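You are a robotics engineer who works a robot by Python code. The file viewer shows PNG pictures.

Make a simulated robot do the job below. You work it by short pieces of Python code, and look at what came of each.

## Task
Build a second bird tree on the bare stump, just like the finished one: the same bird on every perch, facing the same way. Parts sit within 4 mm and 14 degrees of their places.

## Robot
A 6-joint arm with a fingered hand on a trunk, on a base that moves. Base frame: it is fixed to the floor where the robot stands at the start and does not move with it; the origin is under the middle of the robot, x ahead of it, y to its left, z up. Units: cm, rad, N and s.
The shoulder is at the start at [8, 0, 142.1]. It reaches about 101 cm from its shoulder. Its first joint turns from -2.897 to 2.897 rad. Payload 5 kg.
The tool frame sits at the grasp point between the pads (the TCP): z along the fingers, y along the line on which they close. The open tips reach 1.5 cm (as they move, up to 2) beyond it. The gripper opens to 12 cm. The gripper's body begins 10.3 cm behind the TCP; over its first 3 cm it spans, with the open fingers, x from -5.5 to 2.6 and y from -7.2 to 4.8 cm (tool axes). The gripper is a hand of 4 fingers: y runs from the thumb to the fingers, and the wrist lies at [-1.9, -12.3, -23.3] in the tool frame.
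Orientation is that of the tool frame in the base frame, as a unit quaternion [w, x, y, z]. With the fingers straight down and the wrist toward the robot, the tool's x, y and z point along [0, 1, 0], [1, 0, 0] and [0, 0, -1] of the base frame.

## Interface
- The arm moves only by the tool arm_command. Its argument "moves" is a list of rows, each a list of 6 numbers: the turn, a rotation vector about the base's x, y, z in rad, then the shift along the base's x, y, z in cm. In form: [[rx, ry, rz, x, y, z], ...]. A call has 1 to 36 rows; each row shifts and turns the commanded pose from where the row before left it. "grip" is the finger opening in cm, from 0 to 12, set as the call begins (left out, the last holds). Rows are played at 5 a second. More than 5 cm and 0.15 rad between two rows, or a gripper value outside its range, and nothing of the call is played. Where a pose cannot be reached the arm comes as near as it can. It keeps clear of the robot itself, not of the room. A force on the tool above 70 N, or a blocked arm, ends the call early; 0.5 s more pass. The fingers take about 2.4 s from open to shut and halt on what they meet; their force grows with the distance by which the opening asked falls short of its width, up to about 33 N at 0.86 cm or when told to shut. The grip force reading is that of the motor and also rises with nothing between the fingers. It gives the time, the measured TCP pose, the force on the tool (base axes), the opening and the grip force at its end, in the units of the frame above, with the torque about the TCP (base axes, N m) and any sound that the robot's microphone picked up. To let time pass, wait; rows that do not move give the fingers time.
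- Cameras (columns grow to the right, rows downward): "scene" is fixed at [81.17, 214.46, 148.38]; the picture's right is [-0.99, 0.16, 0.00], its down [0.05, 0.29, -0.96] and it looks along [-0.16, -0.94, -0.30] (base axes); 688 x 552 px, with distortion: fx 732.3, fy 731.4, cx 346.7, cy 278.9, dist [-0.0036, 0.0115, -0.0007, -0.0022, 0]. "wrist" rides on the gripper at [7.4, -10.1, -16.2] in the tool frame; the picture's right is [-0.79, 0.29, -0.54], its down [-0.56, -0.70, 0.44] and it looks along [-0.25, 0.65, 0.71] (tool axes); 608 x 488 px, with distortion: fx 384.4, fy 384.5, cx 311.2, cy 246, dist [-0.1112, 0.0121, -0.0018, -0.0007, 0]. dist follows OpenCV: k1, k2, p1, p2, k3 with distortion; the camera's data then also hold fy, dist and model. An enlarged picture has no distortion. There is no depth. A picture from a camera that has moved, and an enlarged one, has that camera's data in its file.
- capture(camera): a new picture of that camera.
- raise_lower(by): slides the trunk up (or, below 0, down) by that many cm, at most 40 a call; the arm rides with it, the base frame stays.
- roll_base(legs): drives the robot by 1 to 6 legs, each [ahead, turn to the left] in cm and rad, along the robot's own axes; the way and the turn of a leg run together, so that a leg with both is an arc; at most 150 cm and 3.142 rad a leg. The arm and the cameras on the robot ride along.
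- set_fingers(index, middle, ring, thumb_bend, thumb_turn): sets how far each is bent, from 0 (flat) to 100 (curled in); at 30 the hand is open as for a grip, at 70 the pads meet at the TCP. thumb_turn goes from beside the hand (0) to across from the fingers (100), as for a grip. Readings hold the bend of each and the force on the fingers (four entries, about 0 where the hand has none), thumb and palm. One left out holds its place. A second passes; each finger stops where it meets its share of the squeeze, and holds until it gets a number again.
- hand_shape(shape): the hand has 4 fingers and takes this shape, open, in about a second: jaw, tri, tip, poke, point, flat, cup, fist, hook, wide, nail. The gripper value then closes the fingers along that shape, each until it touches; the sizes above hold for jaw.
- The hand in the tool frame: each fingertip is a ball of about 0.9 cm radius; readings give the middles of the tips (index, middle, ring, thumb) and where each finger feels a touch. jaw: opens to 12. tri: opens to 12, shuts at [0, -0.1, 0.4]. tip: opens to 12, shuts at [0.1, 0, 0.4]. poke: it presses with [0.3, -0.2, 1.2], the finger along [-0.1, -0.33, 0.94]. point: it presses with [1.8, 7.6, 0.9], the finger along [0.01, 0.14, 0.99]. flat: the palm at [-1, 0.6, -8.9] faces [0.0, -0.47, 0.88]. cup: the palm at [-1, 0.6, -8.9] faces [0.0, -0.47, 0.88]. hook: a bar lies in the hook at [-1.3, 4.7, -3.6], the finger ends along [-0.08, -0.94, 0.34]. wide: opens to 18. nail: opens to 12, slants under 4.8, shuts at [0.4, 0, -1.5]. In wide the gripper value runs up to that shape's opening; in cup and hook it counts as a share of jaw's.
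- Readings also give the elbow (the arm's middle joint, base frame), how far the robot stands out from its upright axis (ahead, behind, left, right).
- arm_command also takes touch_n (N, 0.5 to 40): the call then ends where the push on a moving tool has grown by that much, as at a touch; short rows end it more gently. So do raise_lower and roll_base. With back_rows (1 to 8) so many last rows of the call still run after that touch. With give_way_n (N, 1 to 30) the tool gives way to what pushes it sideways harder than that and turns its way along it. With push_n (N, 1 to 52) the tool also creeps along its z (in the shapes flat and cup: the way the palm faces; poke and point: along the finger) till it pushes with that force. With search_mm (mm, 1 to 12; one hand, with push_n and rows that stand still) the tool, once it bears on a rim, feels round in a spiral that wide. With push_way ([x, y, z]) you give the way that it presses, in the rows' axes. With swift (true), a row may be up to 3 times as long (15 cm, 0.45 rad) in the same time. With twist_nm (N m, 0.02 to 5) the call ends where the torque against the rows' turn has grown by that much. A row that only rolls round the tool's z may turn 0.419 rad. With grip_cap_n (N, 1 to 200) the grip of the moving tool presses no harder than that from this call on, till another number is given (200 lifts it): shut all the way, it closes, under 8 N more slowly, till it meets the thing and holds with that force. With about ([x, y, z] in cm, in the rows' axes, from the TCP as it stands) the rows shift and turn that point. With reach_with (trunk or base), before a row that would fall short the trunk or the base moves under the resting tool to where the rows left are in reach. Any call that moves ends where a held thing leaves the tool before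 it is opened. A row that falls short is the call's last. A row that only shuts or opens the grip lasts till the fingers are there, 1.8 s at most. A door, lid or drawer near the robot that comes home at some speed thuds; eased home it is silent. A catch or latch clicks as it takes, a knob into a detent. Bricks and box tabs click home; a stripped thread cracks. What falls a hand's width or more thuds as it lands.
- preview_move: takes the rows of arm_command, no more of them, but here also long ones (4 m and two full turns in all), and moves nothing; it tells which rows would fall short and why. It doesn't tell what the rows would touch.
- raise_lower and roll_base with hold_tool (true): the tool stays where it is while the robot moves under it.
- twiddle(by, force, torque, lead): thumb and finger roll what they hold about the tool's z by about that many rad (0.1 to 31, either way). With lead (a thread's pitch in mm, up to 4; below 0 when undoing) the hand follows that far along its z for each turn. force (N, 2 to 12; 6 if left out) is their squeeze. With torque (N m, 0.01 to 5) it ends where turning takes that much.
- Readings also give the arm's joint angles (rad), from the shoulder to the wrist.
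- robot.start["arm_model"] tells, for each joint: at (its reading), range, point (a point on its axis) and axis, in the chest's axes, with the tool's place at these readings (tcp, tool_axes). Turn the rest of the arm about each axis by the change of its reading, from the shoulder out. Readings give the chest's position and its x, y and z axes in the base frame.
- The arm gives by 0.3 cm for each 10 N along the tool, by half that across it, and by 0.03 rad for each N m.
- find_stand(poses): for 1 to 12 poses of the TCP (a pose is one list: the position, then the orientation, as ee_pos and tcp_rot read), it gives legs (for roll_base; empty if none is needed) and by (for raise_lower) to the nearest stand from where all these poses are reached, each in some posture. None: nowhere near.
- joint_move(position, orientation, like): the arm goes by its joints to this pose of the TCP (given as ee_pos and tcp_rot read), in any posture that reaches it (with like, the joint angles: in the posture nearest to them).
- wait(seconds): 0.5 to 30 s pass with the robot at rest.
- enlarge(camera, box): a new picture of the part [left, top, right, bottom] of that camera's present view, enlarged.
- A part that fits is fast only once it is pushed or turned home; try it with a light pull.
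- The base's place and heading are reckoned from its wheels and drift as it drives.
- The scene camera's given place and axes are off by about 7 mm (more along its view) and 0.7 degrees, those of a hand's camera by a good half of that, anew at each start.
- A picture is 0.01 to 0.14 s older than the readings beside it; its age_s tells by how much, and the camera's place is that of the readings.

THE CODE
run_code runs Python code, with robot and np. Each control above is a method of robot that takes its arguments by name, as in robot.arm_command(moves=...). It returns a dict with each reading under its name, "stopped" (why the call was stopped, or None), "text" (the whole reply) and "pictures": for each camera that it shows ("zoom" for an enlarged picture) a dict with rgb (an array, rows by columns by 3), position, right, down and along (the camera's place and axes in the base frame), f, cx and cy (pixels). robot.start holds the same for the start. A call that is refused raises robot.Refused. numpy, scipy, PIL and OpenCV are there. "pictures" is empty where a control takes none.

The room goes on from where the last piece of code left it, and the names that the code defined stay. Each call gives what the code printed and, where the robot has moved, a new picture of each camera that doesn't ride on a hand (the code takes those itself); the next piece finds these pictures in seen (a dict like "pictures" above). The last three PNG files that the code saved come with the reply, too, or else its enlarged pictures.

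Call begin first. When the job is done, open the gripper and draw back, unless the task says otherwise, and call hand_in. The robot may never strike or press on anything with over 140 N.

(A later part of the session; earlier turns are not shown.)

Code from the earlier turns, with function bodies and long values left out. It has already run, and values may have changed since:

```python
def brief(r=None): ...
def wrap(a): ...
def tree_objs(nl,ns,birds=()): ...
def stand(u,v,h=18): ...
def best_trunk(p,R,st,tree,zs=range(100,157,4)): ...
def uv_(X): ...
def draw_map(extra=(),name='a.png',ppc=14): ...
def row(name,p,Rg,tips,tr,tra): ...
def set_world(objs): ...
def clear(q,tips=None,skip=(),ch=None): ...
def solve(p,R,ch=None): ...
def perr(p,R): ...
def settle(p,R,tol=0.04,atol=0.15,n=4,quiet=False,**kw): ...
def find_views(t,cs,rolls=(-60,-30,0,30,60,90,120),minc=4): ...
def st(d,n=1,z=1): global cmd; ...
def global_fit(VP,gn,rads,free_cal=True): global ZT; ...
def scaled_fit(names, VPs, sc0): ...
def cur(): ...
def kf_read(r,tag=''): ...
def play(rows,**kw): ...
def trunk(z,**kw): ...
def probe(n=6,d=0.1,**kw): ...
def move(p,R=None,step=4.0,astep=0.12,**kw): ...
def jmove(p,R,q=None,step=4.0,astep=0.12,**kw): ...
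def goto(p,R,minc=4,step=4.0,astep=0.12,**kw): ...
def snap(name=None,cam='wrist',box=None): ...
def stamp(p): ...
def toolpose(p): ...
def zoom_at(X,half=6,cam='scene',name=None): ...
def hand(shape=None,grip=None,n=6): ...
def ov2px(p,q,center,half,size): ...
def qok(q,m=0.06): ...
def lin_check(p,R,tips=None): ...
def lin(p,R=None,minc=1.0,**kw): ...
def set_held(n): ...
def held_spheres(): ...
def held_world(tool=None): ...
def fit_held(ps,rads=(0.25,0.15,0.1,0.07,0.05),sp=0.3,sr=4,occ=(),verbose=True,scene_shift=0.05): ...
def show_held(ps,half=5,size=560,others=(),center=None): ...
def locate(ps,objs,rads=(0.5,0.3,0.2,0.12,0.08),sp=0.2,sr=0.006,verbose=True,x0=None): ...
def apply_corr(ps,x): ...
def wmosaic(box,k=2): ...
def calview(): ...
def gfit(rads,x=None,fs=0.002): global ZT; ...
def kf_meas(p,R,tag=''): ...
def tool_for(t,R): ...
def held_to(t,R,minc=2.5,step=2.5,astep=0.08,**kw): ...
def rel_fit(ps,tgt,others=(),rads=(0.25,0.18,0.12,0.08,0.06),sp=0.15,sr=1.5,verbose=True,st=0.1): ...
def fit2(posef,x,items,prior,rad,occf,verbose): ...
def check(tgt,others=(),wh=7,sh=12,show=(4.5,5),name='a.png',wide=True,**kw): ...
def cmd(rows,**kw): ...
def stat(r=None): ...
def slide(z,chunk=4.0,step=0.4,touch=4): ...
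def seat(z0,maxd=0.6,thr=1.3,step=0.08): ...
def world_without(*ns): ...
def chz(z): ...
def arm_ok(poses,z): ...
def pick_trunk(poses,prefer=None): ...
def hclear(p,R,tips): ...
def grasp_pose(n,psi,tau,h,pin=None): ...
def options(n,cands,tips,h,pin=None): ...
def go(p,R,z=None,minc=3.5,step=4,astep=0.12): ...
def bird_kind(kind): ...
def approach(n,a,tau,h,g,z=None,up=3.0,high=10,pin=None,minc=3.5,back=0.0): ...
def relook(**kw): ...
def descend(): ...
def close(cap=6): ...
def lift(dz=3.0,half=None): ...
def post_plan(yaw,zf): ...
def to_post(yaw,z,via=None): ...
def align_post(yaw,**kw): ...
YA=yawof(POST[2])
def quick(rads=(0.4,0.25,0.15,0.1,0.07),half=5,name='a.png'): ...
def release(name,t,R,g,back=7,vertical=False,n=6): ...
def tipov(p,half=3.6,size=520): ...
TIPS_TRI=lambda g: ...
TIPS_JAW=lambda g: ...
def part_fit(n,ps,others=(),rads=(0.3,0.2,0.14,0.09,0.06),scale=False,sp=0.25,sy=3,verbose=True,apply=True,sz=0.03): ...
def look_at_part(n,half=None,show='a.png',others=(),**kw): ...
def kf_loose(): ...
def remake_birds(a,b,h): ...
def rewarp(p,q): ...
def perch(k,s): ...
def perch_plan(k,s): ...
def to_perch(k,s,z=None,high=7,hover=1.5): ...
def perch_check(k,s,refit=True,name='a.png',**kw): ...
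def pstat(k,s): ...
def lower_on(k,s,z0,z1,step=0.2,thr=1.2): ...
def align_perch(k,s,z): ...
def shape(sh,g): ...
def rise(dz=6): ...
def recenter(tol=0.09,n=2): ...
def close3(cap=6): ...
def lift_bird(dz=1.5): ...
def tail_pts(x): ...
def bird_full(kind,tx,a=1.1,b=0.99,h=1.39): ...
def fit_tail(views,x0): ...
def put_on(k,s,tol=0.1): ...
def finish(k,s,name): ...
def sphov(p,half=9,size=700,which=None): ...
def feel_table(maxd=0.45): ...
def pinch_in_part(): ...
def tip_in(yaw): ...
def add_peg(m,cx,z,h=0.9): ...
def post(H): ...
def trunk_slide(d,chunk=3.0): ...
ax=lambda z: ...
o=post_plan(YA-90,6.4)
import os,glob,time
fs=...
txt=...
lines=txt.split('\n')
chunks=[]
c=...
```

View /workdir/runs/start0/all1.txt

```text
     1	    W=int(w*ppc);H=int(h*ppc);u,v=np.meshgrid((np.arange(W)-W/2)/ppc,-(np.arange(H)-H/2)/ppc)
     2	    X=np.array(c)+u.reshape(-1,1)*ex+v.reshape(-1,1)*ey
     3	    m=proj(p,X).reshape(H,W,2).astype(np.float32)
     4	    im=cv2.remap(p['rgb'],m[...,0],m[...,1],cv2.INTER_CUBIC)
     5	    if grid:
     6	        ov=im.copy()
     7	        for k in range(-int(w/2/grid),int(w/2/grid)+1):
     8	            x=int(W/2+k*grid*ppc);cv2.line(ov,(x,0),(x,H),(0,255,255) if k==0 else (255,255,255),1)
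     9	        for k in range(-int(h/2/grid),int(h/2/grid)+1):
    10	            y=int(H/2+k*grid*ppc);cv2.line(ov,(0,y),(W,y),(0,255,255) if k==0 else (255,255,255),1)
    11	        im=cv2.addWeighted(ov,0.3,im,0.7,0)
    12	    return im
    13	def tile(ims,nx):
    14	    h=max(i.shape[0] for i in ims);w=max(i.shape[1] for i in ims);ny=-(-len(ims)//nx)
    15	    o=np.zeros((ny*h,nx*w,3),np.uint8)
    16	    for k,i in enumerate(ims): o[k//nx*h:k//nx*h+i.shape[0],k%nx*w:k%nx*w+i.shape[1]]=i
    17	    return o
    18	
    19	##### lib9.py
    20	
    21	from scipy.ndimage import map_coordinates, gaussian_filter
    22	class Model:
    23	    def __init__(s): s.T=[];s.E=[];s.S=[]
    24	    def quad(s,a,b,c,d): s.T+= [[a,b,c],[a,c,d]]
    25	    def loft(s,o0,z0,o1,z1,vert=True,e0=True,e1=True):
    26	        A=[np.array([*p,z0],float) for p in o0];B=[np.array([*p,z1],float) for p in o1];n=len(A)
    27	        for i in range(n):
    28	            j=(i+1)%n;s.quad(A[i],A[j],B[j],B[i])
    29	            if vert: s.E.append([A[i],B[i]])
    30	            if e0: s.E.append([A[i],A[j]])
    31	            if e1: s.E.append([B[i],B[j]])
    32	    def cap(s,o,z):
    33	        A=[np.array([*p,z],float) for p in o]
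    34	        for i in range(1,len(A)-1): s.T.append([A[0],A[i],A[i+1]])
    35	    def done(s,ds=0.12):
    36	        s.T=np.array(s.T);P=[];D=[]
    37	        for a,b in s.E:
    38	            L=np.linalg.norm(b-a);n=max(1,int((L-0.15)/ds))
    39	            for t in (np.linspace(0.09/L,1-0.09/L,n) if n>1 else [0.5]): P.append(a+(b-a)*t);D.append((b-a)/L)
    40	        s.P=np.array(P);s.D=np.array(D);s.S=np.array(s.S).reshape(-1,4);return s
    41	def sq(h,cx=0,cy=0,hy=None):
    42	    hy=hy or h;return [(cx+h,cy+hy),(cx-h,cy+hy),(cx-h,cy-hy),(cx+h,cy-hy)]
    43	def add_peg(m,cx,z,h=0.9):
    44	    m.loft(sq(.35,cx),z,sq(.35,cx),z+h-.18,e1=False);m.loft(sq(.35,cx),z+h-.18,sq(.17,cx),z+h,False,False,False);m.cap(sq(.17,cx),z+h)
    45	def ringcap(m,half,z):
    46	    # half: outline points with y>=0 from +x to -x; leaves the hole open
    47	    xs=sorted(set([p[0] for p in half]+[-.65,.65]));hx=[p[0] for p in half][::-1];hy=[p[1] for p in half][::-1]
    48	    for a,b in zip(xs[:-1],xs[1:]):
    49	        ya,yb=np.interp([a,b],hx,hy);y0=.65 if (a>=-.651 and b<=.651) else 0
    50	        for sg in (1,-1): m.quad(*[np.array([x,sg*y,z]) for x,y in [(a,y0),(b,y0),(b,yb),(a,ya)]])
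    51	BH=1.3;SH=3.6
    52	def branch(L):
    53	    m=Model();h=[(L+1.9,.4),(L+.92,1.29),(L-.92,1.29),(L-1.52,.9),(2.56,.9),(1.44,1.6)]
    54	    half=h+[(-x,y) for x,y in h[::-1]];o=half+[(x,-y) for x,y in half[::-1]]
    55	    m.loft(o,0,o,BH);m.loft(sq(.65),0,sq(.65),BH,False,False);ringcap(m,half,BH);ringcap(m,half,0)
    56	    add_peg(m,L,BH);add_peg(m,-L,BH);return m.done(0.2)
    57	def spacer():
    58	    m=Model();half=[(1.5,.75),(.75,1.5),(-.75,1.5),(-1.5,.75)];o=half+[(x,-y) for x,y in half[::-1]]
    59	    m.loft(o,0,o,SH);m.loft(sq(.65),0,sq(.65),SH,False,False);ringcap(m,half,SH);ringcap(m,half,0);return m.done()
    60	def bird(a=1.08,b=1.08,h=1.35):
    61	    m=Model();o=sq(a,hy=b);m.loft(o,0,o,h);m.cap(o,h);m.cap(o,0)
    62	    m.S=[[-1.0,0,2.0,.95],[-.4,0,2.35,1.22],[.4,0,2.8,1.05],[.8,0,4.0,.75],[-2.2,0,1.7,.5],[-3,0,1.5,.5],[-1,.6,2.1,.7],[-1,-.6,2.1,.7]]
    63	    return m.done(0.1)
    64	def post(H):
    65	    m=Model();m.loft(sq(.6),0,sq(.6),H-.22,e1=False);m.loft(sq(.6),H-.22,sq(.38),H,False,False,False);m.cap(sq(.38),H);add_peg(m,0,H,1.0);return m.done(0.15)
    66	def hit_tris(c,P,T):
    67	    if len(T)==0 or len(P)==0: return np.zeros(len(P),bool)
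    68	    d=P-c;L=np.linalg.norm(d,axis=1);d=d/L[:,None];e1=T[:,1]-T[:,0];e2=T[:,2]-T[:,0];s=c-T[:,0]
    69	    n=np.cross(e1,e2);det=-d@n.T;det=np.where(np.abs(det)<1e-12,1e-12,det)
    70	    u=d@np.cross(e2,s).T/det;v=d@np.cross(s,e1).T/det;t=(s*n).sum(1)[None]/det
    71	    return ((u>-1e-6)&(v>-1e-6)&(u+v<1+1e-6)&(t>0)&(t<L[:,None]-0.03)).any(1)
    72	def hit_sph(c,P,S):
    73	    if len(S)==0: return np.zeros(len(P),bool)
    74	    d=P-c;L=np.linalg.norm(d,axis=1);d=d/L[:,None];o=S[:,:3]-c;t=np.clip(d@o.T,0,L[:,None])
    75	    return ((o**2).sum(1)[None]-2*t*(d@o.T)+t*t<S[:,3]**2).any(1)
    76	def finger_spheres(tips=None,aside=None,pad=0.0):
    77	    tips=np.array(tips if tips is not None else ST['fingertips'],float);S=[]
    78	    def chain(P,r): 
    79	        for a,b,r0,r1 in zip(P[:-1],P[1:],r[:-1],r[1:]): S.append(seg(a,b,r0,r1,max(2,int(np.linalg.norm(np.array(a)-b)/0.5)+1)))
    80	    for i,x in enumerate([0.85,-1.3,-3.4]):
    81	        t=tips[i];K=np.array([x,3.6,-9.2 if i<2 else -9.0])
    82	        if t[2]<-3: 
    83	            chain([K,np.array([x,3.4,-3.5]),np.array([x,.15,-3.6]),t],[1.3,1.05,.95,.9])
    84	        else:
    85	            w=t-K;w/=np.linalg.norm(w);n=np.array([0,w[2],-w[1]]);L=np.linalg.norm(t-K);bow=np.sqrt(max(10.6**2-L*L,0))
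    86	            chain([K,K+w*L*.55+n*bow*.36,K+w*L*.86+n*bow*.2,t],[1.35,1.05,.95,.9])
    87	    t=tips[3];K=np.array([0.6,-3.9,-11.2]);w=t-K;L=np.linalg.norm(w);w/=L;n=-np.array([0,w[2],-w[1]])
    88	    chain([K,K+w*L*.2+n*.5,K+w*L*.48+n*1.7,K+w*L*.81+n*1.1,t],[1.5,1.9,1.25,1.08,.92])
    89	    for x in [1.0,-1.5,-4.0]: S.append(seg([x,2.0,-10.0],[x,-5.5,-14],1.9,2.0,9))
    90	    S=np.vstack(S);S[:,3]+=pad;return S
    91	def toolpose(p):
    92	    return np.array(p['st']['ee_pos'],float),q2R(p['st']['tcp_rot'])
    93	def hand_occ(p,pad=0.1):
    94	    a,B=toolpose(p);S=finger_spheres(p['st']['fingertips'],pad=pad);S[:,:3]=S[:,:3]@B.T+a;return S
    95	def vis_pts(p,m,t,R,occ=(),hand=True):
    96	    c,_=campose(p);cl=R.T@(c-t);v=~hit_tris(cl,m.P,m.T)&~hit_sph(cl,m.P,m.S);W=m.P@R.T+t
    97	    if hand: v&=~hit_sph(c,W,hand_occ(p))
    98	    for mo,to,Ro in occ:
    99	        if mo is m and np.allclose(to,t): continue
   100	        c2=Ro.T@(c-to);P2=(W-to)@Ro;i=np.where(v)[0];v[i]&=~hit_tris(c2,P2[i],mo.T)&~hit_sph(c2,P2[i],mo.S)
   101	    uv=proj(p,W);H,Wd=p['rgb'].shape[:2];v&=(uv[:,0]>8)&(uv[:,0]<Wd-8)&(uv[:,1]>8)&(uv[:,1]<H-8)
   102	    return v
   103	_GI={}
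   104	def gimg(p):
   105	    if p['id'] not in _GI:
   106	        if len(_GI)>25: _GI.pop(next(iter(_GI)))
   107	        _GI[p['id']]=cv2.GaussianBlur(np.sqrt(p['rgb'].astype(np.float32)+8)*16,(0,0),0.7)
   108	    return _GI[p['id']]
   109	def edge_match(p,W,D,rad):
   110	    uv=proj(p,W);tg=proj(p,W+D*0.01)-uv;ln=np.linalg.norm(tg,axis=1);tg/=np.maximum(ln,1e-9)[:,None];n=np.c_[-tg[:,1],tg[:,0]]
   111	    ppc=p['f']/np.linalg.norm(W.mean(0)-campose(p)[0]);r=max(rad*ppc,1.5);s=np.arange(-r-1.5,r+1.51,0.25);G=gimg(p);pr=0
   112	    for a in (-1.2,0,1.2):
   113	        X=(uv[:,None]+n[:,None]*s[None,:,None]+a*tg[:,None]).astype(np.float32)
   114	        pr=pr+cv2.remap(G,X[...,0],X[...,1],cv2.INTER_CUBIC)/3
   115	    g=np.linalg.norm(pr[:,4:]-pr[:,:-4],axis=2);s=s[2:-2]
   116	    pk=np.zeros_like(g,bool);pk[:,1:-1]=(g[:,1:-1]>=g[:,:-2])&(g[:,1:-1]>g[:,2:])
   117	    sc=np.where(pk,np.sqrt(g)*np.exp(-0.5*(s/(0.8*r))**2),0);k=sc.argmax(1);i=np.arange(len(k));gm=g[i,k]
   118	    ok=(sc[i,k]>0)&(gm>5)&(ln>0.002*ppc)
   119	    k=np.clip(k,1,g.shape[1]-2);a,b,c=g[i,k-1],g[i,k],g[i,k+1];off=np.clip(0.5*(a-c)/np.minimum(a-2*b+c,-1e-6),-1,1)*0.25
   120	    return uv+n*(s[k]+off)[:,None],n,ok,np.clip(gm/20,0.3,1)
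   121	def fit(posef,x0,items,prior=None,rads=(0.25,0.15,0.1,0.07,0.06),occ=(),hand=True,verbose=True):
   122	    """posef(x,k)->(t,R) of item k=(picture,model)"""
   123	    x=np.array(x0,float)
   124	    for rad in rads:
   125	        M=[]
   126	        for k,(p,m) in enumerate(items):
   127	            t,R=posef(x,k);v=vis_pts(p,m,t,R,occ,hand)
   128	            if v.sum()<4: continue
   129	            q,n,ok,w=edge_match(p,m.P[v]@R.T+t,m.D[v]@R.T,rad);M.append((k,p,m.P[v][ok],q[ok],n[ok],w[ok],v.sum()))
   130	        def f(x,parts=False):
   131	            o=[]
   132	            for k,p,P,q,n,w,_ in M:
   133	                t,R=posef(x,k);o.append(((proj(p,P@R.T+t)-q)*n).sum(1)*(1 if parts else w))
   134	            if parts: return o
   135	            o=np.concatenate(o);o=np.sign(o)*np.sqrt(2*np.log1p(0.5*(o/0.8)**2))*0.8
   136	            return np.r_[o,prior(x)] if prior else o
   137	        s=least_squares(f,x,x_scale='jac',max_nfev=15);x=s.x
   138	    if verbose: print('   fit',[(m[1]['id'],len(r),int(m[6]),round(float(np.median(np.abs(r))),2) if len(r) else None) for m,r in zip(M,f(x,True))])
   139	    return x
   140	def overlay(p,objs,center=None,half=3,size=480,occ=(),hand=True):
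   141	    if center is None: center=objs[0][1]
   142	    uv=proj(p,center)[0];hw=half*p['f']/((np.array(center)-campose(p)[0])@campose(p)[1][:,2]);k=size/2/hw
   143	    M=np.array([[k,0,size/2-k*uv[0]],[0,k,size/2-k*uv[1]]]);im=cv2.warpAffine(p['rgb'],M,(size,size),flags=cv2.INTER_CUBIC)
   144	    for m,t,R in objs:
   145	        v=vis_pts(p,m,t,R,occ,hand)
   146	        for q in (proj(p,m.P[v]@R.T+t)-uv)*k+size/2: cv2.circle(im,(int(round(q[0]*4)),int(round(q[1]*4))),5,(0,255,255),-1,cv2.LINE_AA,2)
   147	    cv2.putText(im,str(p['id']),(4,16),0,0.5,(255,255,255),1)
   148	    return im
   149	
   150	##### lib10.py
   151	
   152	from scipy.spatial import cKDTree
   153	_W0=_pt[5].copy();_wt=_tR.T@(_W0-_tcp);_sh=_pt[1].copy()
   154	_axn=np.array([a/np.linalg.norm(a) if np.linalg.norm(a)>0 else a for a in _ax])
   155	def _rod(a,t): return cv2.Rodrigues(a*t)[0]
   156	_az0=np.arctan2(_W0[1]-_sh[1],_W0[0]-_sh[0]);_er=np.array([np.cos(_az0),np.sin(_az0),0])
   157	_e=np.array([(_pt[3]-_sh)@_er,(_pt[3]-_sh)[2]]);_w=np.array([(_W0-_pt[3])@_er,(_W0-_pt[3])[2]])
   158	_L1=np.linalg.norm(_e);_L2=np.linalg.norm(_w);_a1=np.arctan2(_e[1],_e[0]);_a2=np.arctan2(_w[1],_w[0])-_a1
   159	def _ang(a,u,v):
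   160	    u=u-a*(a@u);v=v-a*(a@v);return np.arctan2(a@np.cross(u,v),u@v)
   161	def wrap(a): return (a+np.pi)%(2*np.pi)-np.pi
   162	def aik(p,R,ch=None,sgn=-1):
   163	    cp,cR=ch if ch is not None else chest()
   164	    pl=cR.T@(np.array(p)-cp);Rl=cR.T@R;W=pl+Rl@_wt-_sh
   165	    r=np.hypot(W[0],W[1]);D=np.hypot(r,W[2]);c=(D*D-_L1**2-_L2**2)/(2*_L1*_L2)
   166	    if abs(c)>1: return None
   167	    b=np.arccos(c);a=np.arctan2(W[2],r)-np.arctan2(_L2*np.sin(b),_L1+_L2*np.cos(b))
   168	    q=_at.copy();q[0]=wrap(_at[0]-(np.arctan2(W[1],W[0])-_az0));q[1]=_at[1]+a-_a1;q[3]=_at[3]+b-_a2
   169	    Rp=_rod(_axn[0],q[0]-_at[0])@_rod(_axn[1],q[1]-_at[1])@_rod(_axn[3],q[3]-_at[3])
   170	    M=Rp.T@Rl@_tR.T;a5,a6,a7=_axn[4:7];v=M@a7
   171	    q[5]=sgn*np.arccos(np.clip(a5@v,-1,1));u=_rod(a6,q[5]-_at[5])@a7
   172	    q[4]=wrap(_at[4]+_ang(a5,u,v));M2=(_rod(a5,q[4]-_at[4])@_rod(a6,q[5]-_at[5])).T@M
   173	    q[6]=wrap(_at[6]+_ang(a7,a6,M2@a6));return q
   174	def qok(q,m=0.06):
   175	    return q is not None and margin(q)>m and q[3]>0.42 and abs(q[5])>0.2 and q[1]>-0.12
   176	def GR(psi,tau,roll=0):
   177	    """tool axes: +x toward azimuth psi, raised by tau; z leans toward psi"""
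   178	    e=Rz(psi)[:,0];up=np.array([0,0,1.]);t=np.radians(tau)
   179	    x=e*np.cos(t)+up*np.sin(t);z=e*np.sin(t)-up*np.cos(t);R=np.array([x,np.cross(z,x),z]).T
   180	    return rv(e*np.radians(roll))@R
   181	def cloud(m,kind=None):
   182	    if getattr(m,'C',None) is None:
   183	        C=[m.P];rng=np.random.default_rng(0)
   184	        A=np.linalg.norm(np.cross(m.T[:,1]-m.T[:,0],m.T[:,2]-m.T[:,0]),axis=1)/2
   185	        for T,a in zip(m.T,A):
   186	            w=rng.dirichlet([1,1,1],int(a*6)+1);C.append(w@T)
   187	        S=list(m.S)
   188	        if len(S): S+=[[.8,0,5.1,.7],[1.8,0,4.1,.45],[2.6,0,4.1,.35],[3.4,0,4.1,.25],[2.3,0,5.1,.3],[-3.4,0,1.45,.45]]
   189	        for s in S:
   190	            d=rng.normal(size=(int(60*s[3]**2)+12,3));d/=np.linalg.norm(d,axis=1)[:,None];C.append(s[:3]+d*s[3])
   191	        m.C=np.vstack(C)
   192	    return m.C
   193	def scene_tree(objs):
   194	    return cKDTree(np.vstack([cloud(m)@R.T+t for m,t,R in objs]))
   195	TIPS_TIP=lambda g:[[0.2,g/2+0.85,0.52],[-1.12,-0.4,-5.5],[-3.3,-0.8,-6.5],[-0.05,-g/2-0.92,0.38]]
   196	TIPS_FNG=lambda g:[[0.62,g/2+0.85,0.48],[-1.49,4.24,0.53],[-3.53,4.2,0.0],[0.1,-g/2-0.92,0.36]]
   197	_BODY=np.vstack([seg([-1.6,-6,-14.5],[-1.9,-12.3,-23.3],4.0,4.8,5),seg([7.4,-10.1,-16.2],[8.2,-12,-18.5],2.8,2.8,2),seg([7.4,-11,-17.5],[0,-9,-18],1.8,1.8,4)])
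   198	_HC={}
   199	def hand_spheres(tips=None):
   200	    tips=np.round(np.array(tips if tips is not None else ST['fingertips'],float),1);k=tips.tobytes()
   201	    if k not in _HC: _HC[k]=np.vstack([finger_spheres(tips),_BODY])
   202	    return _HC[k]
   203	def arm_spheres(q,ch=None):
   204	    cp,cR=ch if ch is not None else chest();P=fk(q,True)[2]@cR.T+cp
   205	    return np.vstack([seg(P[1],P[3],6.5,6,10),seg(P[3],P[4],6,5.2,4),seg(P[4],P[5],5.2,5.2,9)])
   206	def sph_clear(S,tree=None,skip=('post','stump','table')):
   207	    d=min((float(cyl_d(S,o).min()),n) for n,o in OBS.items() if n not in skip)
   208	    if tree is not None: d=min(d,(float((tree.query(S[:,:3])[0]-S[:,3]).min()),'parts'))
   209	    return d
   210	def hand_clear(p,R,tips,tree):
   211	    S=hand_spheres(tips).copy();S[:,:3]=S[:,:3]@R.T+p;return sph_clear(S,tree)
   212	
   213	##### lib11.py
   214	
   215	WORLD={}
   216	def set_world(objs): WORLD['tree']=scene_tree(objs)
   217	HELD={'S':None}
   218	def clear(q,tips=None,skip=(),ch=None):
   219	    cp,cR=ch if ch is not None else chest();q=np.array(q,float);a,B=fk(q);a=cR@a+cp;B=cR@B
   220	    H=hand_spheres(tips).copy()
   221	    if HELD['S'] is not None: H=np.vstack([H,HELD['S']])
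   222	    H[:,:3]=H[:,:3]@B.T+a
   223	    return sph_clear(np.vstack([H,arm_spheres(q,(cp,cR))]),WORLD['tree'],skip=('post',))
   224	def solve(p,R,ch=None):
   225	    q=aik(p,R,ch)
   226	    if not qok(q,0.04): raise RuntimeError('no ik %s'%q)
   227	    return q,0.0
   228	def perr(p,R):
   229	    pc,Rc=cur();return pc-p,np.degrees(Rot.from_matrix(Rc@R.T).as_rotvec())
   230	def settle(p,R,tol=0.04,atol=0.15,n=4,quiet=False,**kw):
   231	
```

View /workdir/runs/start0/all2.txt

```text
     1	    for i in range(n):
     2	        e,w=perr(p,R)
     3	        if np.linalg.norm(e)<tol and np.linalg.norm(w)<atol: break
     4	        r=play(rows_to(p,R)+[[0]*6],**kw)
     5	        if not quiet: print('  settle',e,w,'->',*perr(p,R))
     6	        if r['stopped']: break
     7	    return perr(p,R)
     8	
     9	##### lib12.py
    10	
    11	PTC0=np.array([7.38,-10.12,-16.16])
    12	KF={'p':np.array(ST['ee_pos'],float),'R':q2R(ST['tcp_rot']),'vp':0.075**2,'vr':0.0016**2,'last':None}
    13	LOG=[]
    14	def cur(): return KF['p'].copy(),KF['R'].copy()
    15	def kf_meas(p,R,tag=''):
    16	    e=p-KF['p'];w=Rot.from_matrix(R@KF['R'].T).as_rotvec();LOG.append((ST.get('t'),tag,e,w,np.sqrt(KF['vp'])))
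    17	    if np.linalg.norm(e)>4.5*np.sqrt(KF['vp']+.075**2)+0.05: print('  KF jump',e);KF['vp']+=1.0
    18	    if np.linalg.norm(w)>4.5*np.sqrt(KF['vr']+.0016**2)+0.001: print('  KF rot jump',np.degrees(w));KF['vr']+=1e-3
    19	    k=KF['vp']/(KF['vp']+0.075**2);KF['p']=KF['p']+k*e;KF['vp']*=1-k
    20	    k=KF['vr']/(KF['vr']+0.0016**2);KF['R']=rv(k*w)@KF['R'];KF['vr']*=1-k
    21	def kf_read(r,tag=''):
    22	    p=np.array(r['ee_pos'],float)
    23	    if KF['last'] is None or np.linalg.norm(p-KF['last'])>0.035: kf_meas(p,q2R(r['tcp_rot']),tag)
    24	    KF['last']=p
    25	def cmd(rows,**kw):
    26	    rows=[[float(v) for v in r] for r in rows];r=upd(robot.arm_command(moves=rows,**kw));A=np.array(rows)
    27	    for a in A: KF['p']=KF['p']+a[3:];KF['R']=rv(a[:3])@KF['R']
    28	    d=np.linalg.norm(A[:,3:],axis=1).sum();w=np.linalg.norm(A[:,:3],axis=1).sum()
    29	    KF['vp']+=(0.002*d+0.03*w)**2+0.004**2;KF['vr']+=(0.00004*d+0.001*w)**2+0.0001**2
    30	    if r['stopped'] or 'push_n' in kw or 'give_way_n' in kw: KF['vp']+=100;KF['vr']+=1e-2*(w>0.02)+0.001**2
    31	    if r.get('sound') or 'sound' in r['text'] or 'heard' in r['text']: print('SOUND',[l for l in r['text'].split('\n') if 'sound' in l or 'heard' in l])
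    32	    kf_read(r,'cmd');return r
    33	def play(rows,**kw):
    34	    for i in range(0,len(rows),36):
    35	        r=cmd(rows[i:i+36],**kw)
    36	        if r['stopped']: print('STOPPED',r['stopped']);break
    37	    return r
    38	def trunk(z,**kw):
    39	    while abs(z-ST['chest position'][2])>0.5:
    40	        by=float(np.clip(z-ST['chest position'][2],-39,39));by=min(by,ST['trunk travel left (down, up)'][1]-0.1)
    41	        if abs(by)<0.3: break
    42	        r=upd(robot.raise_lower(by=by,**kw))
    43	        if not kw.get('hold_tool'): KF['p'][2]+=by
    44	        KF['vp']+=0.3**2;KF['vr']+=0.003**2;kf_read(r,'trunk')
    45	        if r['stopped']: print('STOPPED',r['stopped']);break
    46	def probe(n=6,d=0.1,**kw):
    47	    for i in range(n): cmd([[0,0,0,0,0,d if i%2==0 else -d],[0]*6],**kw)
    48	def move(p,R=None,step=4.0,astep=0.12,**kw):
    49	    if R is None: R=cur()[1]
    50	    return play(rows_to(p,R,step,astep)+[[0]*6],**kw)
    51	def jmove(p,R,q=None,step=4.0,astep=0.12,**kw):
    52	    if q is None: q,_=solve(p,R)
    53	    rows,P=jrows(q,p,R,step,astep);r=play(rows+[[0]*6],**kw)
    54	    if np.abs(np.array(ST['joint angles'])-q).max()>0.08 or np.linalg.norm(cur()[0]-p)>0.5: print('jmove err',*perr(p,R),'q',ST['joint angles'],q)
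    55	    if r['stopped']: raise RuntimeError('stopped')
    56	    return r
    57	def goto(p,R,minc=4,step=4.0,astep=0.12,**kw):
    58	    q,_=solve(p,R);path=plan(q,minc,**kw)
    59	    for v in path[:-1]:
    60	        a,B=wfk(v);jmove(a,B,v,step,astep)
    61	    return jmove(p,R,q,step,astep)
    62	_snap0=snap
    63	def snap(name=None,cam='wrist',box=None):
    64	    p=_snap0(name,cam,box);stamp(p);return p
    65	def stamp(p):
    66	    if p['cam']=='wrist':
    67	        c,R=rawpose(p)
    68	        if KF.get('lastc') is None or np.linalg.norm(c-KF['lastc'])>0.035:
    69	            Rt=R@RTC0.T;kf_meas(c-Rt@PTC0,Rt,'pic')
    70	        KF['lastc']=c
    71	        a,B=cur();p['_raw']=(a+B@PTC0,B@RTC0)
    72	    p['tool']=cur()
    73	def toolpose(p):
    74	    return p['tool'] if 'tool' in p else (np.array(p['st']['ee_pos'],float),q2R(p['st']['tcp_rot']))
    75	def zoom_at(X,half=6,cam='scene',name=None):
    76	    b=dict(robot.start['pictures'][cam]);b['cam']=cam
    77	    if cam=='wrist': a,B=cur();b['_raw']=(a+B@PTC0,B@RTC0)
    78	    H,W=b['rgb'].shape[:2];uv=proj(b,X)[0];c,_=campose(b)
    79	    hw=min(max(half*b['f']/np.linalg.norm(np.array(X)-c),W/12),W/2-1);hh=hw*H/W
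    80	    x=min(max(uv[0],hw),W-hw);y=min(max(uv[1],hh),H-hh)
    81	    return snap(name,cam,[x-hw,y-hh,x+hw,y+hh])
    82	def hand(shape=None,grip=None,n=6):
    83	    if shape: upd(robot.hand_shape(shape=shape))
    84	    if grip is not None: cmd([[0]*6]*n,grip=grip)
    85	    print('hand',ST['shape'],ST['opening'],ST['bend'],ST['fingertips'])
    86	
    87	##### lib13.py
    88	
    89	def qok(q,m=0.06):
    90	    return q is not None and margin(q)>m and q[3]>0.42 and abs(q[5])>0.2 and q[1]>-0.25
    91	def lin_check(p,R,tips=None):
    92	    p0,R0=cur();out=[]
    93	    for row in rows_to(p,R,1.0,0.05):
    94	        p0=p0+row[3:];R0=rv(row[:3])@R0;q=aik(p0,R0)
    95	        if not qok(q,0.03): raise RuntimeError('line leaves reach at %s %s'%(p0,q))
    96	        out.append(clear(q,tips))
    97	    return min(out)
    98	def lin(p,R=None,minc=1.0,**kw):
    99	    if R is None: R=cur()[1]
   100	    c=lin_check(p,R)
   101	    if c[0]<minc: raise RuntimeError('line too close %s'%(c,))
   102	    return move(p,R,**kw)
   103	def look_at_part(n,half=None,show='a.png',rads=(0.25,0.15,0.1,0.07),scene=True):
   104	    m,t,R=OBJ[n];half=half or (9 if n[0]=='L' else 4.5);cc=t+[0,0,1.3]
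   105	    ps=[zoom_at(cc,half,'wrist')]+([zoom_at(cc,half)] if scene else [])
   106	    old=t.copy();refit(n,ps,verbose=True,rads=rads,z=t[2])
   107	    if show: save(tile([overlay(p,[OBJ[n]],center=cc,half=half*.8,size=560) for p in ps],2),show)
   108	    return ps
   109	
   110	##### lib14.py
   111	
   112	INH={}
   113	def set_held(n):
   114	    m,t,R=OBJ[n];a,B=cur();INH.update(n=n,m=m,t=B.T@(t-a),R=B.T@R,R0=B.T@R,t0=B.T@(t-a));held_spheres()
   115	def held_spheres():
   116	    C=cloud(INH['m']);C=C[np.random.default_rng(0).choice(len(C),250)];HELD['S']=np.c_[C@INH['R'].T+INH['t'],np.full(len(C),0.25)]
   117	def held_world(tool=None):
   118	    a,B=tool if tool is not None else cur();return a+B@INH['t'],B@INH['R']
   119	def fit_held(ps,rads=(0.25,0.15,0.1,0.07,0.05),sp=0.3,sr=4,occ=(),verbose=True,scene_shift=0.05):
   120	    m=INH['m'];t0,R0=INH['t'].copy(),INH['R'].copy();c0=np.array([0,0,1.0]);pc=t0+R0@c0
   121	    def loc(x):
   122	        R=cv2.Rodrigues(np.radians(x[3:6]))[0]@R0;return pc+x[:3]-R@c0,R
   123	    def posef(x,k):
   124	        a,B=toolpose(ps[k]);t,R=loc(x);return a+B@t+(x[6:9] if ps[k]['cam']=='scene' else 0),B@R
   125	    x=fit(posef,np.zeros(9),[(p,m) for p in ps],prior=lambda x:np.r_[x[:3]/sp*2,x[3:6]/sr*2,x[6:]/scene_shift*2],rads=rads,occ=occ,verbose=verbose)
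   126	    INH['t'],INH['R']=loc(x);held_spheres();t,R=held_world();INH['sshift']=x[6:9]
   127	    if verbose: print('held: change',x[:6],'scene shift',x[6:],'| in tool',INH['t'],'| world',t,'yaw %.2f'%yawof(R),'tilt',np.degrees(R[:2,2]))
   128	    return x
   129	def show_held(ps,half=5,size=560,others=(),center=None):
   130	    ims=[]
   131	    for p in ps:
   132	        t,R=held_world(toolpose(p));t=t+(INH.get('sshift',0) if p['cam']=='scene' else 0);o=[(INH['m'],t,R)]+list(others)
   133	        ims.append(overlay(p,o,center=t+[0,0,0.7] if center is None else center,half=half,size=size,occ=o))
   134	    return ims
   135	
   136	##### lib15.py
   137	
   138	def locate(ps,objs,rads=(0.5,0.3,0.2,0.12,0.08),sp=0.2,sr=0.006,verbose=True,x0=None):
   139	    """correction of the tool pose (shift, turn about the TCP) from wrist pictures of fixed objects"""
   140	    a,B=toolpose(ps[0]);items=[];occ=list(objs)
   141	    if INH.get('m') is not None and HELD['S'] is not None: occ.append((INH['m'],*held_world((a,B))))
   142	    for p in ps:
   143	        for o in objs:
   144	            if vis_pts(p,*o,occ).sum()>15: items.append((p,o[0],o))
   145	    def posef(x,k):
   146	        D=cv2.Rodrigues(x[3:6])[0];m,t,R=items[k][2];return a+D.T@(t-a-x[:3]),D.T@R
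   147	    occ2=occ[len(objs):]
   148	    x=fit(posef,np.zeros(6) if x0 is None else x0,[i[:2] for i in items],prior=lambda x:np.r_[x[:3]/sp*2,x[3:]/sr*2],rads=rads,occ=occ2,verbose=verbose)
   149	    if verbose: print('tool correction',x[:3],np.degrees(x[3:]))
   150	    return x
   151	def apply_corr(ps,x):
   152	    for p in ps:
   153	        a,B=toolpose(p);a=a+x[:3];B=rv(x[3:])@B;p['tool']=(a,B)
   154	        if p['cam']=='wrist': p['_raw']=(a+B@PTC0,B@RTC0)
   155	def wmosaic(box,k=2):
   156	    p=mosaic(box,k);stamp(p);return p
   157	
   158	##### lib16.py
   159	
   160	def kf_meas(p,R,tag=''):
   161	    e=p-KF['p'];w=Rot.from_matrix(R@KF['R'].T).as_rotvec();LOG.append((ST.get('t'),tag,e,w,np.sqrt(KF['vp'])))
   162	    if np.linalg.norm(e)>5*np.sqrt(KF['vp']+.08**2)+0.1: print('  KF jump',e);KF['vp']+=1.0
   163	    if np.linalg.norm(w)>5*np.sqrt(KF['vr']+.0018**2)+0.004: print('  KF rot jump',np.degrees(w));KF['vr']+=1e-3
   164	    k=KF['vp']/(KF['vp']+0.08**2);KF['p']=KF['p']+k*e;KF['vp']*=1-k
   165	    k=KF['vr']/(KF['vr']+0.0018**2);KF['R']=rv(k*w)@KF['R'];KF['vr']*=1-k
   166	def tool_for(t,R):
   167	    B=R@INH['R'].T;return t-B@INH['t'],B
   168	def held_to(t,R,minc=2.5,step=2.5,astep=0.08,**kw):
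   169	    p,B=tool_for(np.array(t,float),Rz(R) if np.isscalar(R) else R)
   170	    return lin(p,B,step=step,astep=astep,minc=minc,**kw) if minc is not None else move(p,B,step=step,astep=astep,**kw)
   171	def rel_fit(ps,tgt,others=(),rads=(0.25,0.18,0.12,0.08,0.06),sp=0.15,sr=1.5,verbose=True,st=0.1):
   172	    """held part and target in the same pictures. x: in-hand change(6), true tool shift(3), tool turn(3), scene picture shift(3)"""
   173	    m=INH['m'];t0,R0=INH['t'].copy(),INH['R'].copy();c0=np.array([0,0,1.0]);pc=t0+R0@c0;a,B=toolpose(ps[0])
   174	    rod=lambda v:cv2.Rodrigues(np.array(v,float))[0]
   175	    def loc(x):
   176	        R=rod(np.radians(x[3:6]))@R0;return pc+x[:3]-R@c0,R
   177	    fixed=list(tgt)+list(others)
   178	    items=[(p,m,None) for p in ps]+[(p,o[0],o) for p in ps for o in tgt]
   179	    def posef(x,k):
   180	        p,_,o=items[k];D=rod(x[9:12])
   181	        if o is None:
   182	            t,R=loc(x)
   183	            if p['cam']=='wrist': return a+B@t,B@R
   184	            return a+x[6:9]+D@B@t+x[12:15],D@B@R
   185	        if p['cam']=='wrist': return a+D.T@(o[1]-a-x[6:9]),D.T@o[2]
   186	        return o[1]+x[12:15],o[2]
   187	    x=np.zeros(15)
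   188	    for rad in rads:
   189	        hw=(m,*[(a+x[6:9]+B@t,B@R) for t,R in [loc(x)]][0])
   190	        def occf(k): return fixed if items[k][2] is None else [o for o in fixed if o is not items[k][2]]+[hw]
   191	        x=fit2(posef,x,[i[:2] for i in items],lambda x:2*np.r_[x[:3]/sp,x[3:6]/sr,x[6:9]/st,x[9:12]/0.002,x[12:]/0.05],rad,occf,verbose and rad==rads[-1])
   192	    INH['t'],INH['R']=loc(x);held_spheres();INH['sshift']=x[12:15]
   193	    for p in ps:
   194	        p['tool']=(a+x[6:9],rod(x[9:12])@B)
   195	        if p['cam']=='wrist': p['_raw']=(p['tool'][0]+p['tool'][1]@PTC0,p['tool'][1]@RTC0)
   196	    KF['p']=KF['p']+x[6:9];KF['R']=rod(x[9:12])@KF['R'];KF['vp']=0.008**2;KF['vr']=min(KF['vr'],0.0004**2)
   197	    t,R=held_world()
   198	    if verbose: print('in-hand change',x[:6],'tool',x[6:9],np.degrees(x[9:12]),'scene',x[12:],'\n held at',t,'yaw %.2f'%yawof(R),'tilt',np.degrees(R[:2,2]))
   199	    return x
   200	def fit2(posef,x,items,prior,rad,occf,verbose):
   201	    M=[]
   202	    for k,(p,m) in enumerate(items):
   203	        t,R=posef(x,k);v=vis_pts(p,m,t,R,occf(k))
   204	        if v.sum()<6: continue
   205	        q,n,ok,w=edge_match(p,m.P[v]@R.T+t,m.D[v]@R.T,rad)
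   206	        if ok.sum()>3: M.append((k,p,m.P[v][ok],q[ok],n[ok],w[ok],v.sum()))
   207	    def f(x,parts=False):
   208	        o=[]
   209	        for k,p,P,q,n,w,_ in M:
   210	            t,R=posef(x,k);o.append(((proj(p,P@R.T+t)-q)*n).sum(1)*(1 if parts else w))
   211	        if parts: return o
   212	        o=np.concatenate(o);s=max(0.8,rad*12);return np.r_[np.sign(o)*np.sqrt(2*np.log1p(0.5*(o/s)**2))*s,prior(x)]
   213	    x=least_squares(f,x,x_scale='jac',max_nfev=12).x
   214	    if verbose: print('   fit',[(m[1]['id'],len(r),int(m[6]),round(float(np.median(np.abs(r))),2)) for m,r in zip(M,f(x,True))])
   215	    return x
   216	def check(tgt,others=(),wh=7,sh=12,show=(4.5,5),name='a.png',wide=True,**kw):
   217	    t,R=held_world();ps=[zoom_at(t,wh,'wrist'),zoom_at(t,sh)]+([snap()] if wide else [])
   218	    rel_fit(ps,tgt,others,**kw)
   219	    save(tile(show_held(ps[:1],show[0],640,others=tgt)+show_held(ps[1:2],show[1],640,others=tgt),2),name);return ps
   220	
   221	##### lib17.py
   222	
   223	def cmd(rows,**kw):
   224	    rows=[[float(v) for v in r] for r in rows];r=upd(robot.arm_command(moves=rows,**kw));A=np.array(rows)
   225	    if 'mean force' not in r: ST.pop('mean force',None)
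   226	    if 'touch' not in r: ST.pop('touch',None)
   227	    p0,R0=cur();d=np.linalg.norm(A[:,3:],axis=1).sum();w=np.linalg.norm(A[:,:3],axis=1).sum();tot=A[:,3:].sum(0);L=np.linalg.norm(tot)
   228	    if r['stopped'] and 'on the row' in r['stopped'] and L>0.98*d>0 and w<0.03:
   229	        s=np.clip((np.array(r['ee_pos'])-p0)@tot/L**2,0,1);KF['p']=p0+tot*s;KF['R']=rv(A[:,:3].sum(0)*s)@R0;KF['vp']+=0.03**2;KF['last']=np.array(r['ee_pos'],float)
   230	    else:
   231	        for a in A: KF['p']=KF['p']+a[3:];KF['R']=rv(a[:3])@KF['R']
   232	        KF['vp']+=(0.002*d+0.03*w)**2+0.003**2;KF['vr']+=(0.00004*d+0.001*w)**2+0.0001**2
   233	        if r['stopped'] or 'push_n' in kw or 'give_way_n' in kw: KF['vp']+=100;KF['vr']+=1e-2*(w>0.02)+0.001**2
   234	        kf_read(r,'cmd')
   235	    extra=[l for l in r['text'].split('\n') if any(k in l.lower() for k in ('sound','heard','thud','click','left the'))]
   236	    if extra: print('NOTE',extra)
   237	    return r
   238	def stat(r=None):
   239	    r=r or ST;t,R=held_world();print('z %.2f'%(t[2]-POST[1][2]),'off',t[:2]-POST[1][:2],'F',r.get('mean force',r['contact_force']),'T',r['torque'],'ff',r['finger forces'][0],r['finger forces'][4],'tips',r['fingertips'][0],r['fingertips'][3],(r['stopped'] or '')[:30])
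   240	def slide(z,chunk=4.0,step=0.4,touch=4):
   241	    while True:
   242	        t,R=held_world();dz=t[2]-POST[1][2]-z
   243	        if dz<0.03: return True
   244	
```

View /workdir/runs/start0/all3.txt

```text
     1	        d=min(dz,chunk);n=int(np.ceil(d/step));r=cmd([[0,0,0,0,0,-d/n]]*n+[[0]*6]*3,touch_n=touch);stat()
     2	        if r['stopped']: return False
     3	
     4	##### lib18.py
     5	
     6	PIN=np.array([0.06,-0.04,0.45]);PINF=np.array([0.36,-0.04,0.43])
     7	def world_without(*ns): set_world([o for k,o in OBJ.items() if k not in ns]+FIN)
     8	def chz(z):
     9	    cp,cR=chest();return np.r_[cp[:2],z],cR
    10	def arm_ok(poses,z):
    11	    c=99;m=9
    12	    for p,R in poses:
    13	        q=aik(p,R,chz(z))
    14	        if not qok(q): return None
    15	        c=min(c,sph_clear(arm_spheres(q,chz(z)),WORLD['tree'],skip=('post',))[0]);m=min(m,margin(q),q[3]-0.3,q[1]+0.35,abs(q[5])-0.1)
    16	    return c,m
    17	def pick_trunk(poses,prefer=None):
    18	    L=[]
    19	    for z in list(range(100,156,3))+[155.7]:
    20	        o=arm_ok(poses,z)
    21	        if o: L.append((min(o[0],7)+min(o[1],0.3)*10-0.01*abs(z-(prefer or ST['chest position'][2])),z,round(o[0],1),round(o[1],2)))
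    22	    return max(L)[1:] if L else None
    23	def hclear(p,R,tips):
    24	    S=hand_spheres(tips).copy();S[:,:3]=S[:,:3]@R.T+p;d,i=WORLD['tree'].query(S[:,:3]);d=d-S[:,3];k=d.argmin();X=WORLD['tree'].data[i[k]]
    25	    near=min(OBJ,key=lambda n:np.linalg.norm(cloud(OBJ[n][0])@OBJ[n][2].T+OBJ[n][1]-X,axis=1).min())
    26	    if np.linalg.norm(cloud(OBJ[near][0])@OBJ[near][2].T+OBJ[near][1]-X,axis=1).min()>0.01: near='FIN'
    27	    return round(float(d[k]),2),near,np.round(hand_spheres(tips)[k,:3],1)
    28	def grasp_pose(n,psi,tau,h,pin=None):
    29	    R=GR(psi,tau);return OBJ[n][1]+[0,0,h]-R@(PIN if pin is None else pin),R
    30	def options(n,cands,tips,h,pin=None):
    31	    world_without(n);y=yawof(OBJ[n][2])
    32	    for a,tau in cands:
    33	        p,R=grasp_pose(n,y+a,tau,h,pin);print(n,'a',a,'psi %.0f'%((y+a)%360),'tau',tau,'hand',min(hclear(p+[0,0,dz],R,tips) [:2] for dz in (0,1,2,4,6)),hclear(p,R,tips)[2],'trunk',pick_trunk([(p,R),(p+[0,0,9],R)]))
    34	    world_without()
    35	def go(p,R,z=None,minc=3.5,step=4,astep=0.12):
    36	    zc=ST['chest position'][2];z=zc if z is None else z
    37	    def vcheck(q,z0,z1):
    38	        c=min(clear(q,ch=chz(zz)) for zz in np.linspace(z0,z1,12))
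    39	        if c[0]<min(minc,clear(q,ch=chz(z0))[0],clear(q,ch=chz(z1))[0])-0.3: raise RuntimeError('trunk way blocked %s'%(c,))
    40	    if z>zc+0.6: vcheck(ST['joint angles'],zc,z);trunk(z);zc=ST['chest position'][2]
    41	    dz=zc-z if zc-z>0.6 else 0
    42	    if dz: vcheck(solve(p+[0,0,dz],R)[0],zc,z)
    43	    goto(p+[0,0,dz],R,minc,step,astep)
    44	    if dz: trunk(z);probe(2);lin(p,R,minc=0.5)
    45	
    46	##### lib19.py
    47	
    48	G={}
    49	def approach(n,a,tau,h,g,z=None,up=3.0,high=10,pin=None,minc=3.5,back=0.0):
    50	    G.update(n=n,a=a,tau=tau,h=h,pin=pin,up=up)
    51	    p,R=grasp_pose(n,yawof(OBJ[n][2])+a,tau,h,pin);world_without()
    52	    if g is not None and abs(ST['opening']-g)>0.3: hand(grip=g,n=4)
    53	    go(p+[0,0,high]-R[:,2]*back,R,z,minc)
    54	    world_without(n);print('way down',lin_check(p+[0,0,up],R));lin(p+[0,0,up],R,step=2,minc=0.3);probe(4)
    55	    return relook()
    56	def relook(**kw):
    57	    n=G['n'];old=OBJ[n][1].copy();ps=look_at_part(n,**kw);return ps
    58	def descend():
    59	    n=G['n'];p,R=grasp_pose(n,yawof(OBJ[n][2])+G['a'],G['tau'],G['h'],G['pin']);world_without(n)
    60	    if np.linalg.norm(cur()[0][:2]-p[:2])>0.6: raise RuntimeError('too far off')
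    61	    move(np.r_[p[:2],cur()[0][2]],R,step=0.5);print('hand clearance',hclear(p,R,ST['fingertips']))
    62	    r=move(p,R,step=0.4,touch_n=4);brief();return r
    63	def close(cap=6):
    64	    r=cmd([[0]*6]*10,grip=0,grip_cap_n=cap)
    65	    for i in range(4):
    66	        if min(r['finger forces'][0],r['finger forces'][4])>0.6*cap: break
    67	        r=cmd([[0]*6]*5)
    68	    brief();print(r['fingertips'],r.get('touch'))
    69	def lift(dz=3.0,half=None):
    70	    n=G['n'];set_held(n);del OBJ[n];world_without()
    71	    cmd([[0,0,0,0,0,0.3]]*4+[[0,0,0,0,0,(dz-1.2)/4]]*4+[[0]*6]*3);brief();print(ST['fingertips'],ST.get('touch'))
    72	    t,R=held_world();half=half or (7 if n[0]=='L' else 4.5)
    73	    ps=[zoom_at(t+[0,0,1],half,'wrist'),zoom_at(t,12)]+([snap()] if n[0]=='L' else [])
    74	    fit_held(ps,scene_shift=0.1,occ=[o for o in OBJ.values()]);save(tile(show_held(ps[:2],half*.8,560),2),'a.png');return ps
    75	
    76	##### lib20.py
    77	
    78	def post_plan(yaw,zf):
    79	    hs=HELD['S'];HELD['S']=None;poses=[tool_for(POST[1]+[0,0,z],Rz(yaw)) for z in np.linspace(PH+4.5,zf,6)]
    80	    print('hand',[hclear(p,R,ST['fingertips'])[:2] for p,R in poses]);HELD['S']=hs
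    81	    o=pick_trunk(poses);print('trunk',o);return o
    82	def to_post(yaw,z,via=None):
    83	    if z>ST['chest position'][2]+0.6: trunk(z)
    84	    t,R=held_world();zc=POST[1][2]+PH+4.5
    85	    p,B=tool_for(POST[1]+[0,0,PH+4.5],Rz(yaw))
    86	    lin(cur()[0]+[0,0,5],step=2,minc=0.3)
    87	    go(p,B,z,minc=3.0,step=2.5,astep=0.08)
    88	    held_to(POST[1]+[0,0,PH+1.8],yaw,minc=None,step=1);probe(2)
    89	def align_post(yaw,**kw):
    90	    ps=check([POST],wh=6,show=(3.5,4),sr=4,sp=0.25,**kw);t,R=held_world();print('offset',t-POST[1]);return ps
    91	
    92	##### lib21.py
    93	
    94	def release(name,t,R,g,back=7,vertical=False,n=6):
    95	    OBJ[name]=[INH['m'],np.array(t,float),R.copy()]
    96	    if g is not None: hand(grip=g,n=n)
    97	    HELD['S']=None;INH['m']=None;world_without()
    98	    p,B=cur();move(p+[0,0,0.6],step=0.3,touch_n=4)
    99	    r=lin(cur()[0]+(np.array([0,0,back]) if vertical else -B[:,2]*back),step=1.2,minc=-0.3);brief()
   100	
   101	##### lib22.py
   102	
   103	def part_fit(n,ps,others=(),rads=(0.3,0.2,0.14,0.09,0.06),scale=False,sp=0.25,sy=3,verbose=True,apply=True,sz=0.03):
   104	    """x: part x,y,z,yaw; tool shift(3), turn(3); scale(3)"""
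   105	    m,t0,R0=OBJ[n];y0=yawof(R0);a,B=toolpose([p for p in ps if p['cam']=='wrist'][0]);rod=lambda v:cv2.Rodrigues(np.array(v,float))[0]
   106	    items=[(p,m,None) for p in ps]+[(p,o[0],o) for p in ps for o in others if p['cam']=='wrist']
   107	    occ=[o for k,o in OBJ.items() if k!=n and (np.linalg.norm(o[1]-t0)<22 or k=='post')]
   108	    def posef(x,k):
   109	        p,_,o=items[k];D=rod(x[7:10])
   110	        t,R=(t0+x[:3],rod([0,0,np.radians(x[3])])@R0@np.diag(1+x[10:13])) if o is None else o[1:]
   111	        return (a+D.T@(t-a-x[4:7]),D.T@R) if p['cam']=='wrist' else (t,R)
   112	    x=np.zeros(13)
   113	    for rad in rads:
   114	        x=fit2(posef,x,[i[:2] for i in items],lambda x:2*np.r_[x[:2]/sp,x[2]/sz,x[3]/sy,x[4:7]/0.12,x[7:10]/0.0015,x[10:]/(0.1 if scale else 1e-4)],rad,lambda k:[o for o in occ if o is not items[k][2]],verbose and rad==rads[-1])
   115	    if verbose: print(n,'moved',x[:4],'tool',x[4:7],np.degrees(x[7:10]),*(['scale',x[10:]] if scale else []))
   116	    if apply:
   117	        OBJ[n][1]=t0+x[:3];OBJ[n][2]=Rz(y0+x[3])
   118	        for p in ps:
   119	            p['tool']=(a+x[4:7],rod(x[7:10])@B)
   120	            if p['cam']=='wrist': p['_raw']=(p['tool'][0]+p['tool'][1]@PTC0,p['tool'][1]@RTC0)
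   121	        KF['p']=KF['p']+x[4:7];KF['R']=rod(x[7:10])@KF['R'];KF['vp']=0.008**2;KF['vr']=min(KF['vr'],0.0004**2)
   122	    return x
   123	def look_at_part(n,half=None,show='a.png',others=(),**kw):
   124	    m,t,R=OBJ[n];half=half or (9 if n[0]=='L' else 4.5);cc=t+[0,0,1.3]
   125	    ps=[zoom_at(cc,half,'wrist'),zoom_at(cc,half)]+([snap()] if len(others) else [])
   126	    part_fit(n,ps,others,**kw)
   127	    if show: save(tile([overlay(p,[OBJ[n]],center=cc,half=half*.8,size=560,occ=list(OBJ.values())) for p in ps[:2]],2),show)
   128	    return ps
   129	def kf_loose(): KF['vp']+=0.15**2;KF['vr']+=0.002**2
   130	
   131	##### lib23.py
   132	
   133	def perch(k,s):
   134	    if k==6: return POST[1]+[0,0,PH+0.03],Rz(YA+180)
   135	    m,t,R=OBJ['L%d'%k];y=yawof(R);want=YA+90*((k+1)%2)+(0 if s>0 else 180)
   136	    if abs((y-want+180)%360-180)>90: y+=180
   137	    return t+Rz(y)[:,0]*LL[k]+[0,0,BH],Rz(y)
   138	def perch_plan(k,s):
   139	    t,R=perch(k,s);hs=HELD['S'];HELD['S']=None;poses=[tool_for(t+[0,0,z],R) for z in (0,1.5,4,8)]
   140	    print('psi %.0f'%yawof(poses[0][1]),'hand',[hclear(p,B,ST['fingertips'])[:2] for p,B in poses]);HELD['S']=hs
   141	    o=pick_trunk(poses);print('trunk',o);return o
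   142	def to_perch(k,s,z=None,high=7,hover=1.5):
   143	    t,R=perch(k,s);p,B=tool_for(t+[0,0,high],R);go(p,B,z,minc=2.5,step=2.5,astep=0.1)
   144	    held_to(t+[0,0,hover],R,minc=0.15,step=1.2);kf_loose();probe(4)
   145	def perch_check(k,s,refit=True,name='a.png',**kw):
   146	    t,R=held_world();ps=[zoom_at(t,5,'wrist'),zoom_at(t,10),snap()];n='L%d'%k if k<6 else 'post'
   147	    if refit and k<6:
   148	        OBJ['_h']=[INH['m'],*held_world()]
   149	        try: part_fit(n,ps,[POST],sp=0.1,sy=1.5,sz=0.05)
   150	        finally: del OBJ['_h']
   151	    tg=[OBJ[n]];rel_fit(ps,tg,[o for kk,o in OBJ.items() if kk!=n and np.linalg.norm(o[1]-t)<25],**dict(dict(sp=0.08,sr=1.5,st=0.08),**kw))
   152	    save(tile(show_held(ps[:1],3.5,640,others=tg)+show_held(ps[1:2],3.5,640,others=tg),2),name)
   153	    tp,Rp=perch(k,s);t,R=held_world();print('offset from peg',t-tp,'in perch axes',Rp.T@(t-tp),'dyaw %.1f'%((yawof(R)-yawof(Rp)+180)%360-180));return ps
   154	
   155	##### lib24.py
   156	
   157	def pstat(k,s):
   158	    tp,Rp=perch(k,s);t,R=held_world();r=ST;print('off',Rp.T@(t-tp),'F',r.get('mean force',r['contact_force']),'ff',[r['finger forces'][i] for i in (0,1,2,4)],(r['stopped'] or '')[:20]);return (t-tp)[2]
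   159	def lower_on(k,s,z0,z1,step=0.2,thr=1.2):
   160	    z=z0
   161	    while z>z1+1e-6:
   162	        d=min(step,z-z1);z-=d;r=cmd([[0,0,0,0,0,-d]]+[[0]*6]*5);h=pstat(k,s)
   163	        if r['mean force'][2]>thr: return False
   164	    return True
   165	def align_perch(k,s,z):
   166	    t,R=perch(k,s);held_to(t+[0,0,z],R,minc=None,step=0.4)
   167	
   168	##### lib25.py
   169	
   170	def recenter(tol=0.09,n=2):
   171	    for i in range(n):
   172	        nm=G['n'];look_at_part(nm,show='b.png',sp=0.04,sy=0.7,rads=(0.22,0.15,0.1,0.06))
   173	        p,R=grasp_pose(nm,yawof(OBJ[nm][2])+G['a'],G['tau'],G['h'],G['pin']);e=cur()[0]-p;print('grasp error (tool axes)',R.T@e,'z',round(e[2],2))
   174	        if np.linalg.norm(e[:2])<tol and abs(e[2])<0.12: break
   175	        move(cur()[0]-e*0.8,R,step=0.3)
   176	def close3(cap=6):
   177	    r=cmd([[0]*6]*12,grip=0,grip_cap_n=cap);r=cmd([[0]*6]*3)
   178	    for i in range(3):
   179	        if r['finger forces'][4]>0.6*cap: break
   180	        r=cmd([[0]*6]*5)
   181	    brief();print(r['fingertips'],r.get('touch'))
   182	def lift_bird(dz=1.5):
   183	    n=G['n'];set_held(n);del OBJ[n];world_without()
   184	    tt=ST.get('touch')
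   185	    if tt and tt[0] and tt[3]:
   186	        ym=(np.mean([tt[i][1] for i in (0,1) if tt[i]])+tt[3][1])/2;print('y from touch',round(ym,2),'model',round(INH['t'][1],2));INH['t'][1]=0.3*INH['t'][1]+0.7*ym
   187	    cmd([[0,0,0,0,0,0.25]]*2+[[0,0,0,0,0,(dz-0.5)/2]]*2+[[0]*6]*2);brief();print(ST['fingertips'],ST.get('touch'))
   188	    t,R=held_world();ps=[zoom_at(t+[0,0,1],4,'wrist'),zoom_at(t,10)]
   189	    fit_held(ps,rads=(0.2,0.14,0.1,0.06),scene_shift=0.05,sr=2,sp=0.08,occ=list(OBJ.values()));save(tile(show_held(ps,3.2,560),2),'a.png');print(pinch_in_part());return ps
   190	
   191	##### lib26.py
   192	
   193	def feel_table(maxd=0.45):
   194	    for i in range(int(maxd/0.07)):
   195	        ff=ST['finger forces']
   196	        if max(ff[:5])>0.35: break
   197	        cmd([[0,0,0,0,0,-0.07],[0]*6,[0]*6])
   198	    h=(cur()[0]+cur()[1]@PIN)[2]-OBJ[G['n']][1][2];print('touch at pinch height %.2f'%h,ST['finger forces'])
   199	    for i in range(4):
   200	        cmd([[0,0,0,0,0,0.06],[0]*6,[0]*6])
   201	        if max(ST['finger forces'][:5])<0.3: break
   202	    G['h']=(cur()[0]+cur()[1]@PIN)[2]-OBJ[G['n']][1][2];print('grip height %.2f'%G['h'])
   203	def pinch_in_part():
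   204	    tt=ST.get('touch');c=[np.array(tt[i]) for i in (0,1,3) if tt[i]] if tt and tt[0] and tt[3] else [np.array(ST['fingertips'][i]) for i in (0,3)]
   205	    return [INH['R'].T@(x-INH['t']) for x in c]
   206	
   207	
   208	
```

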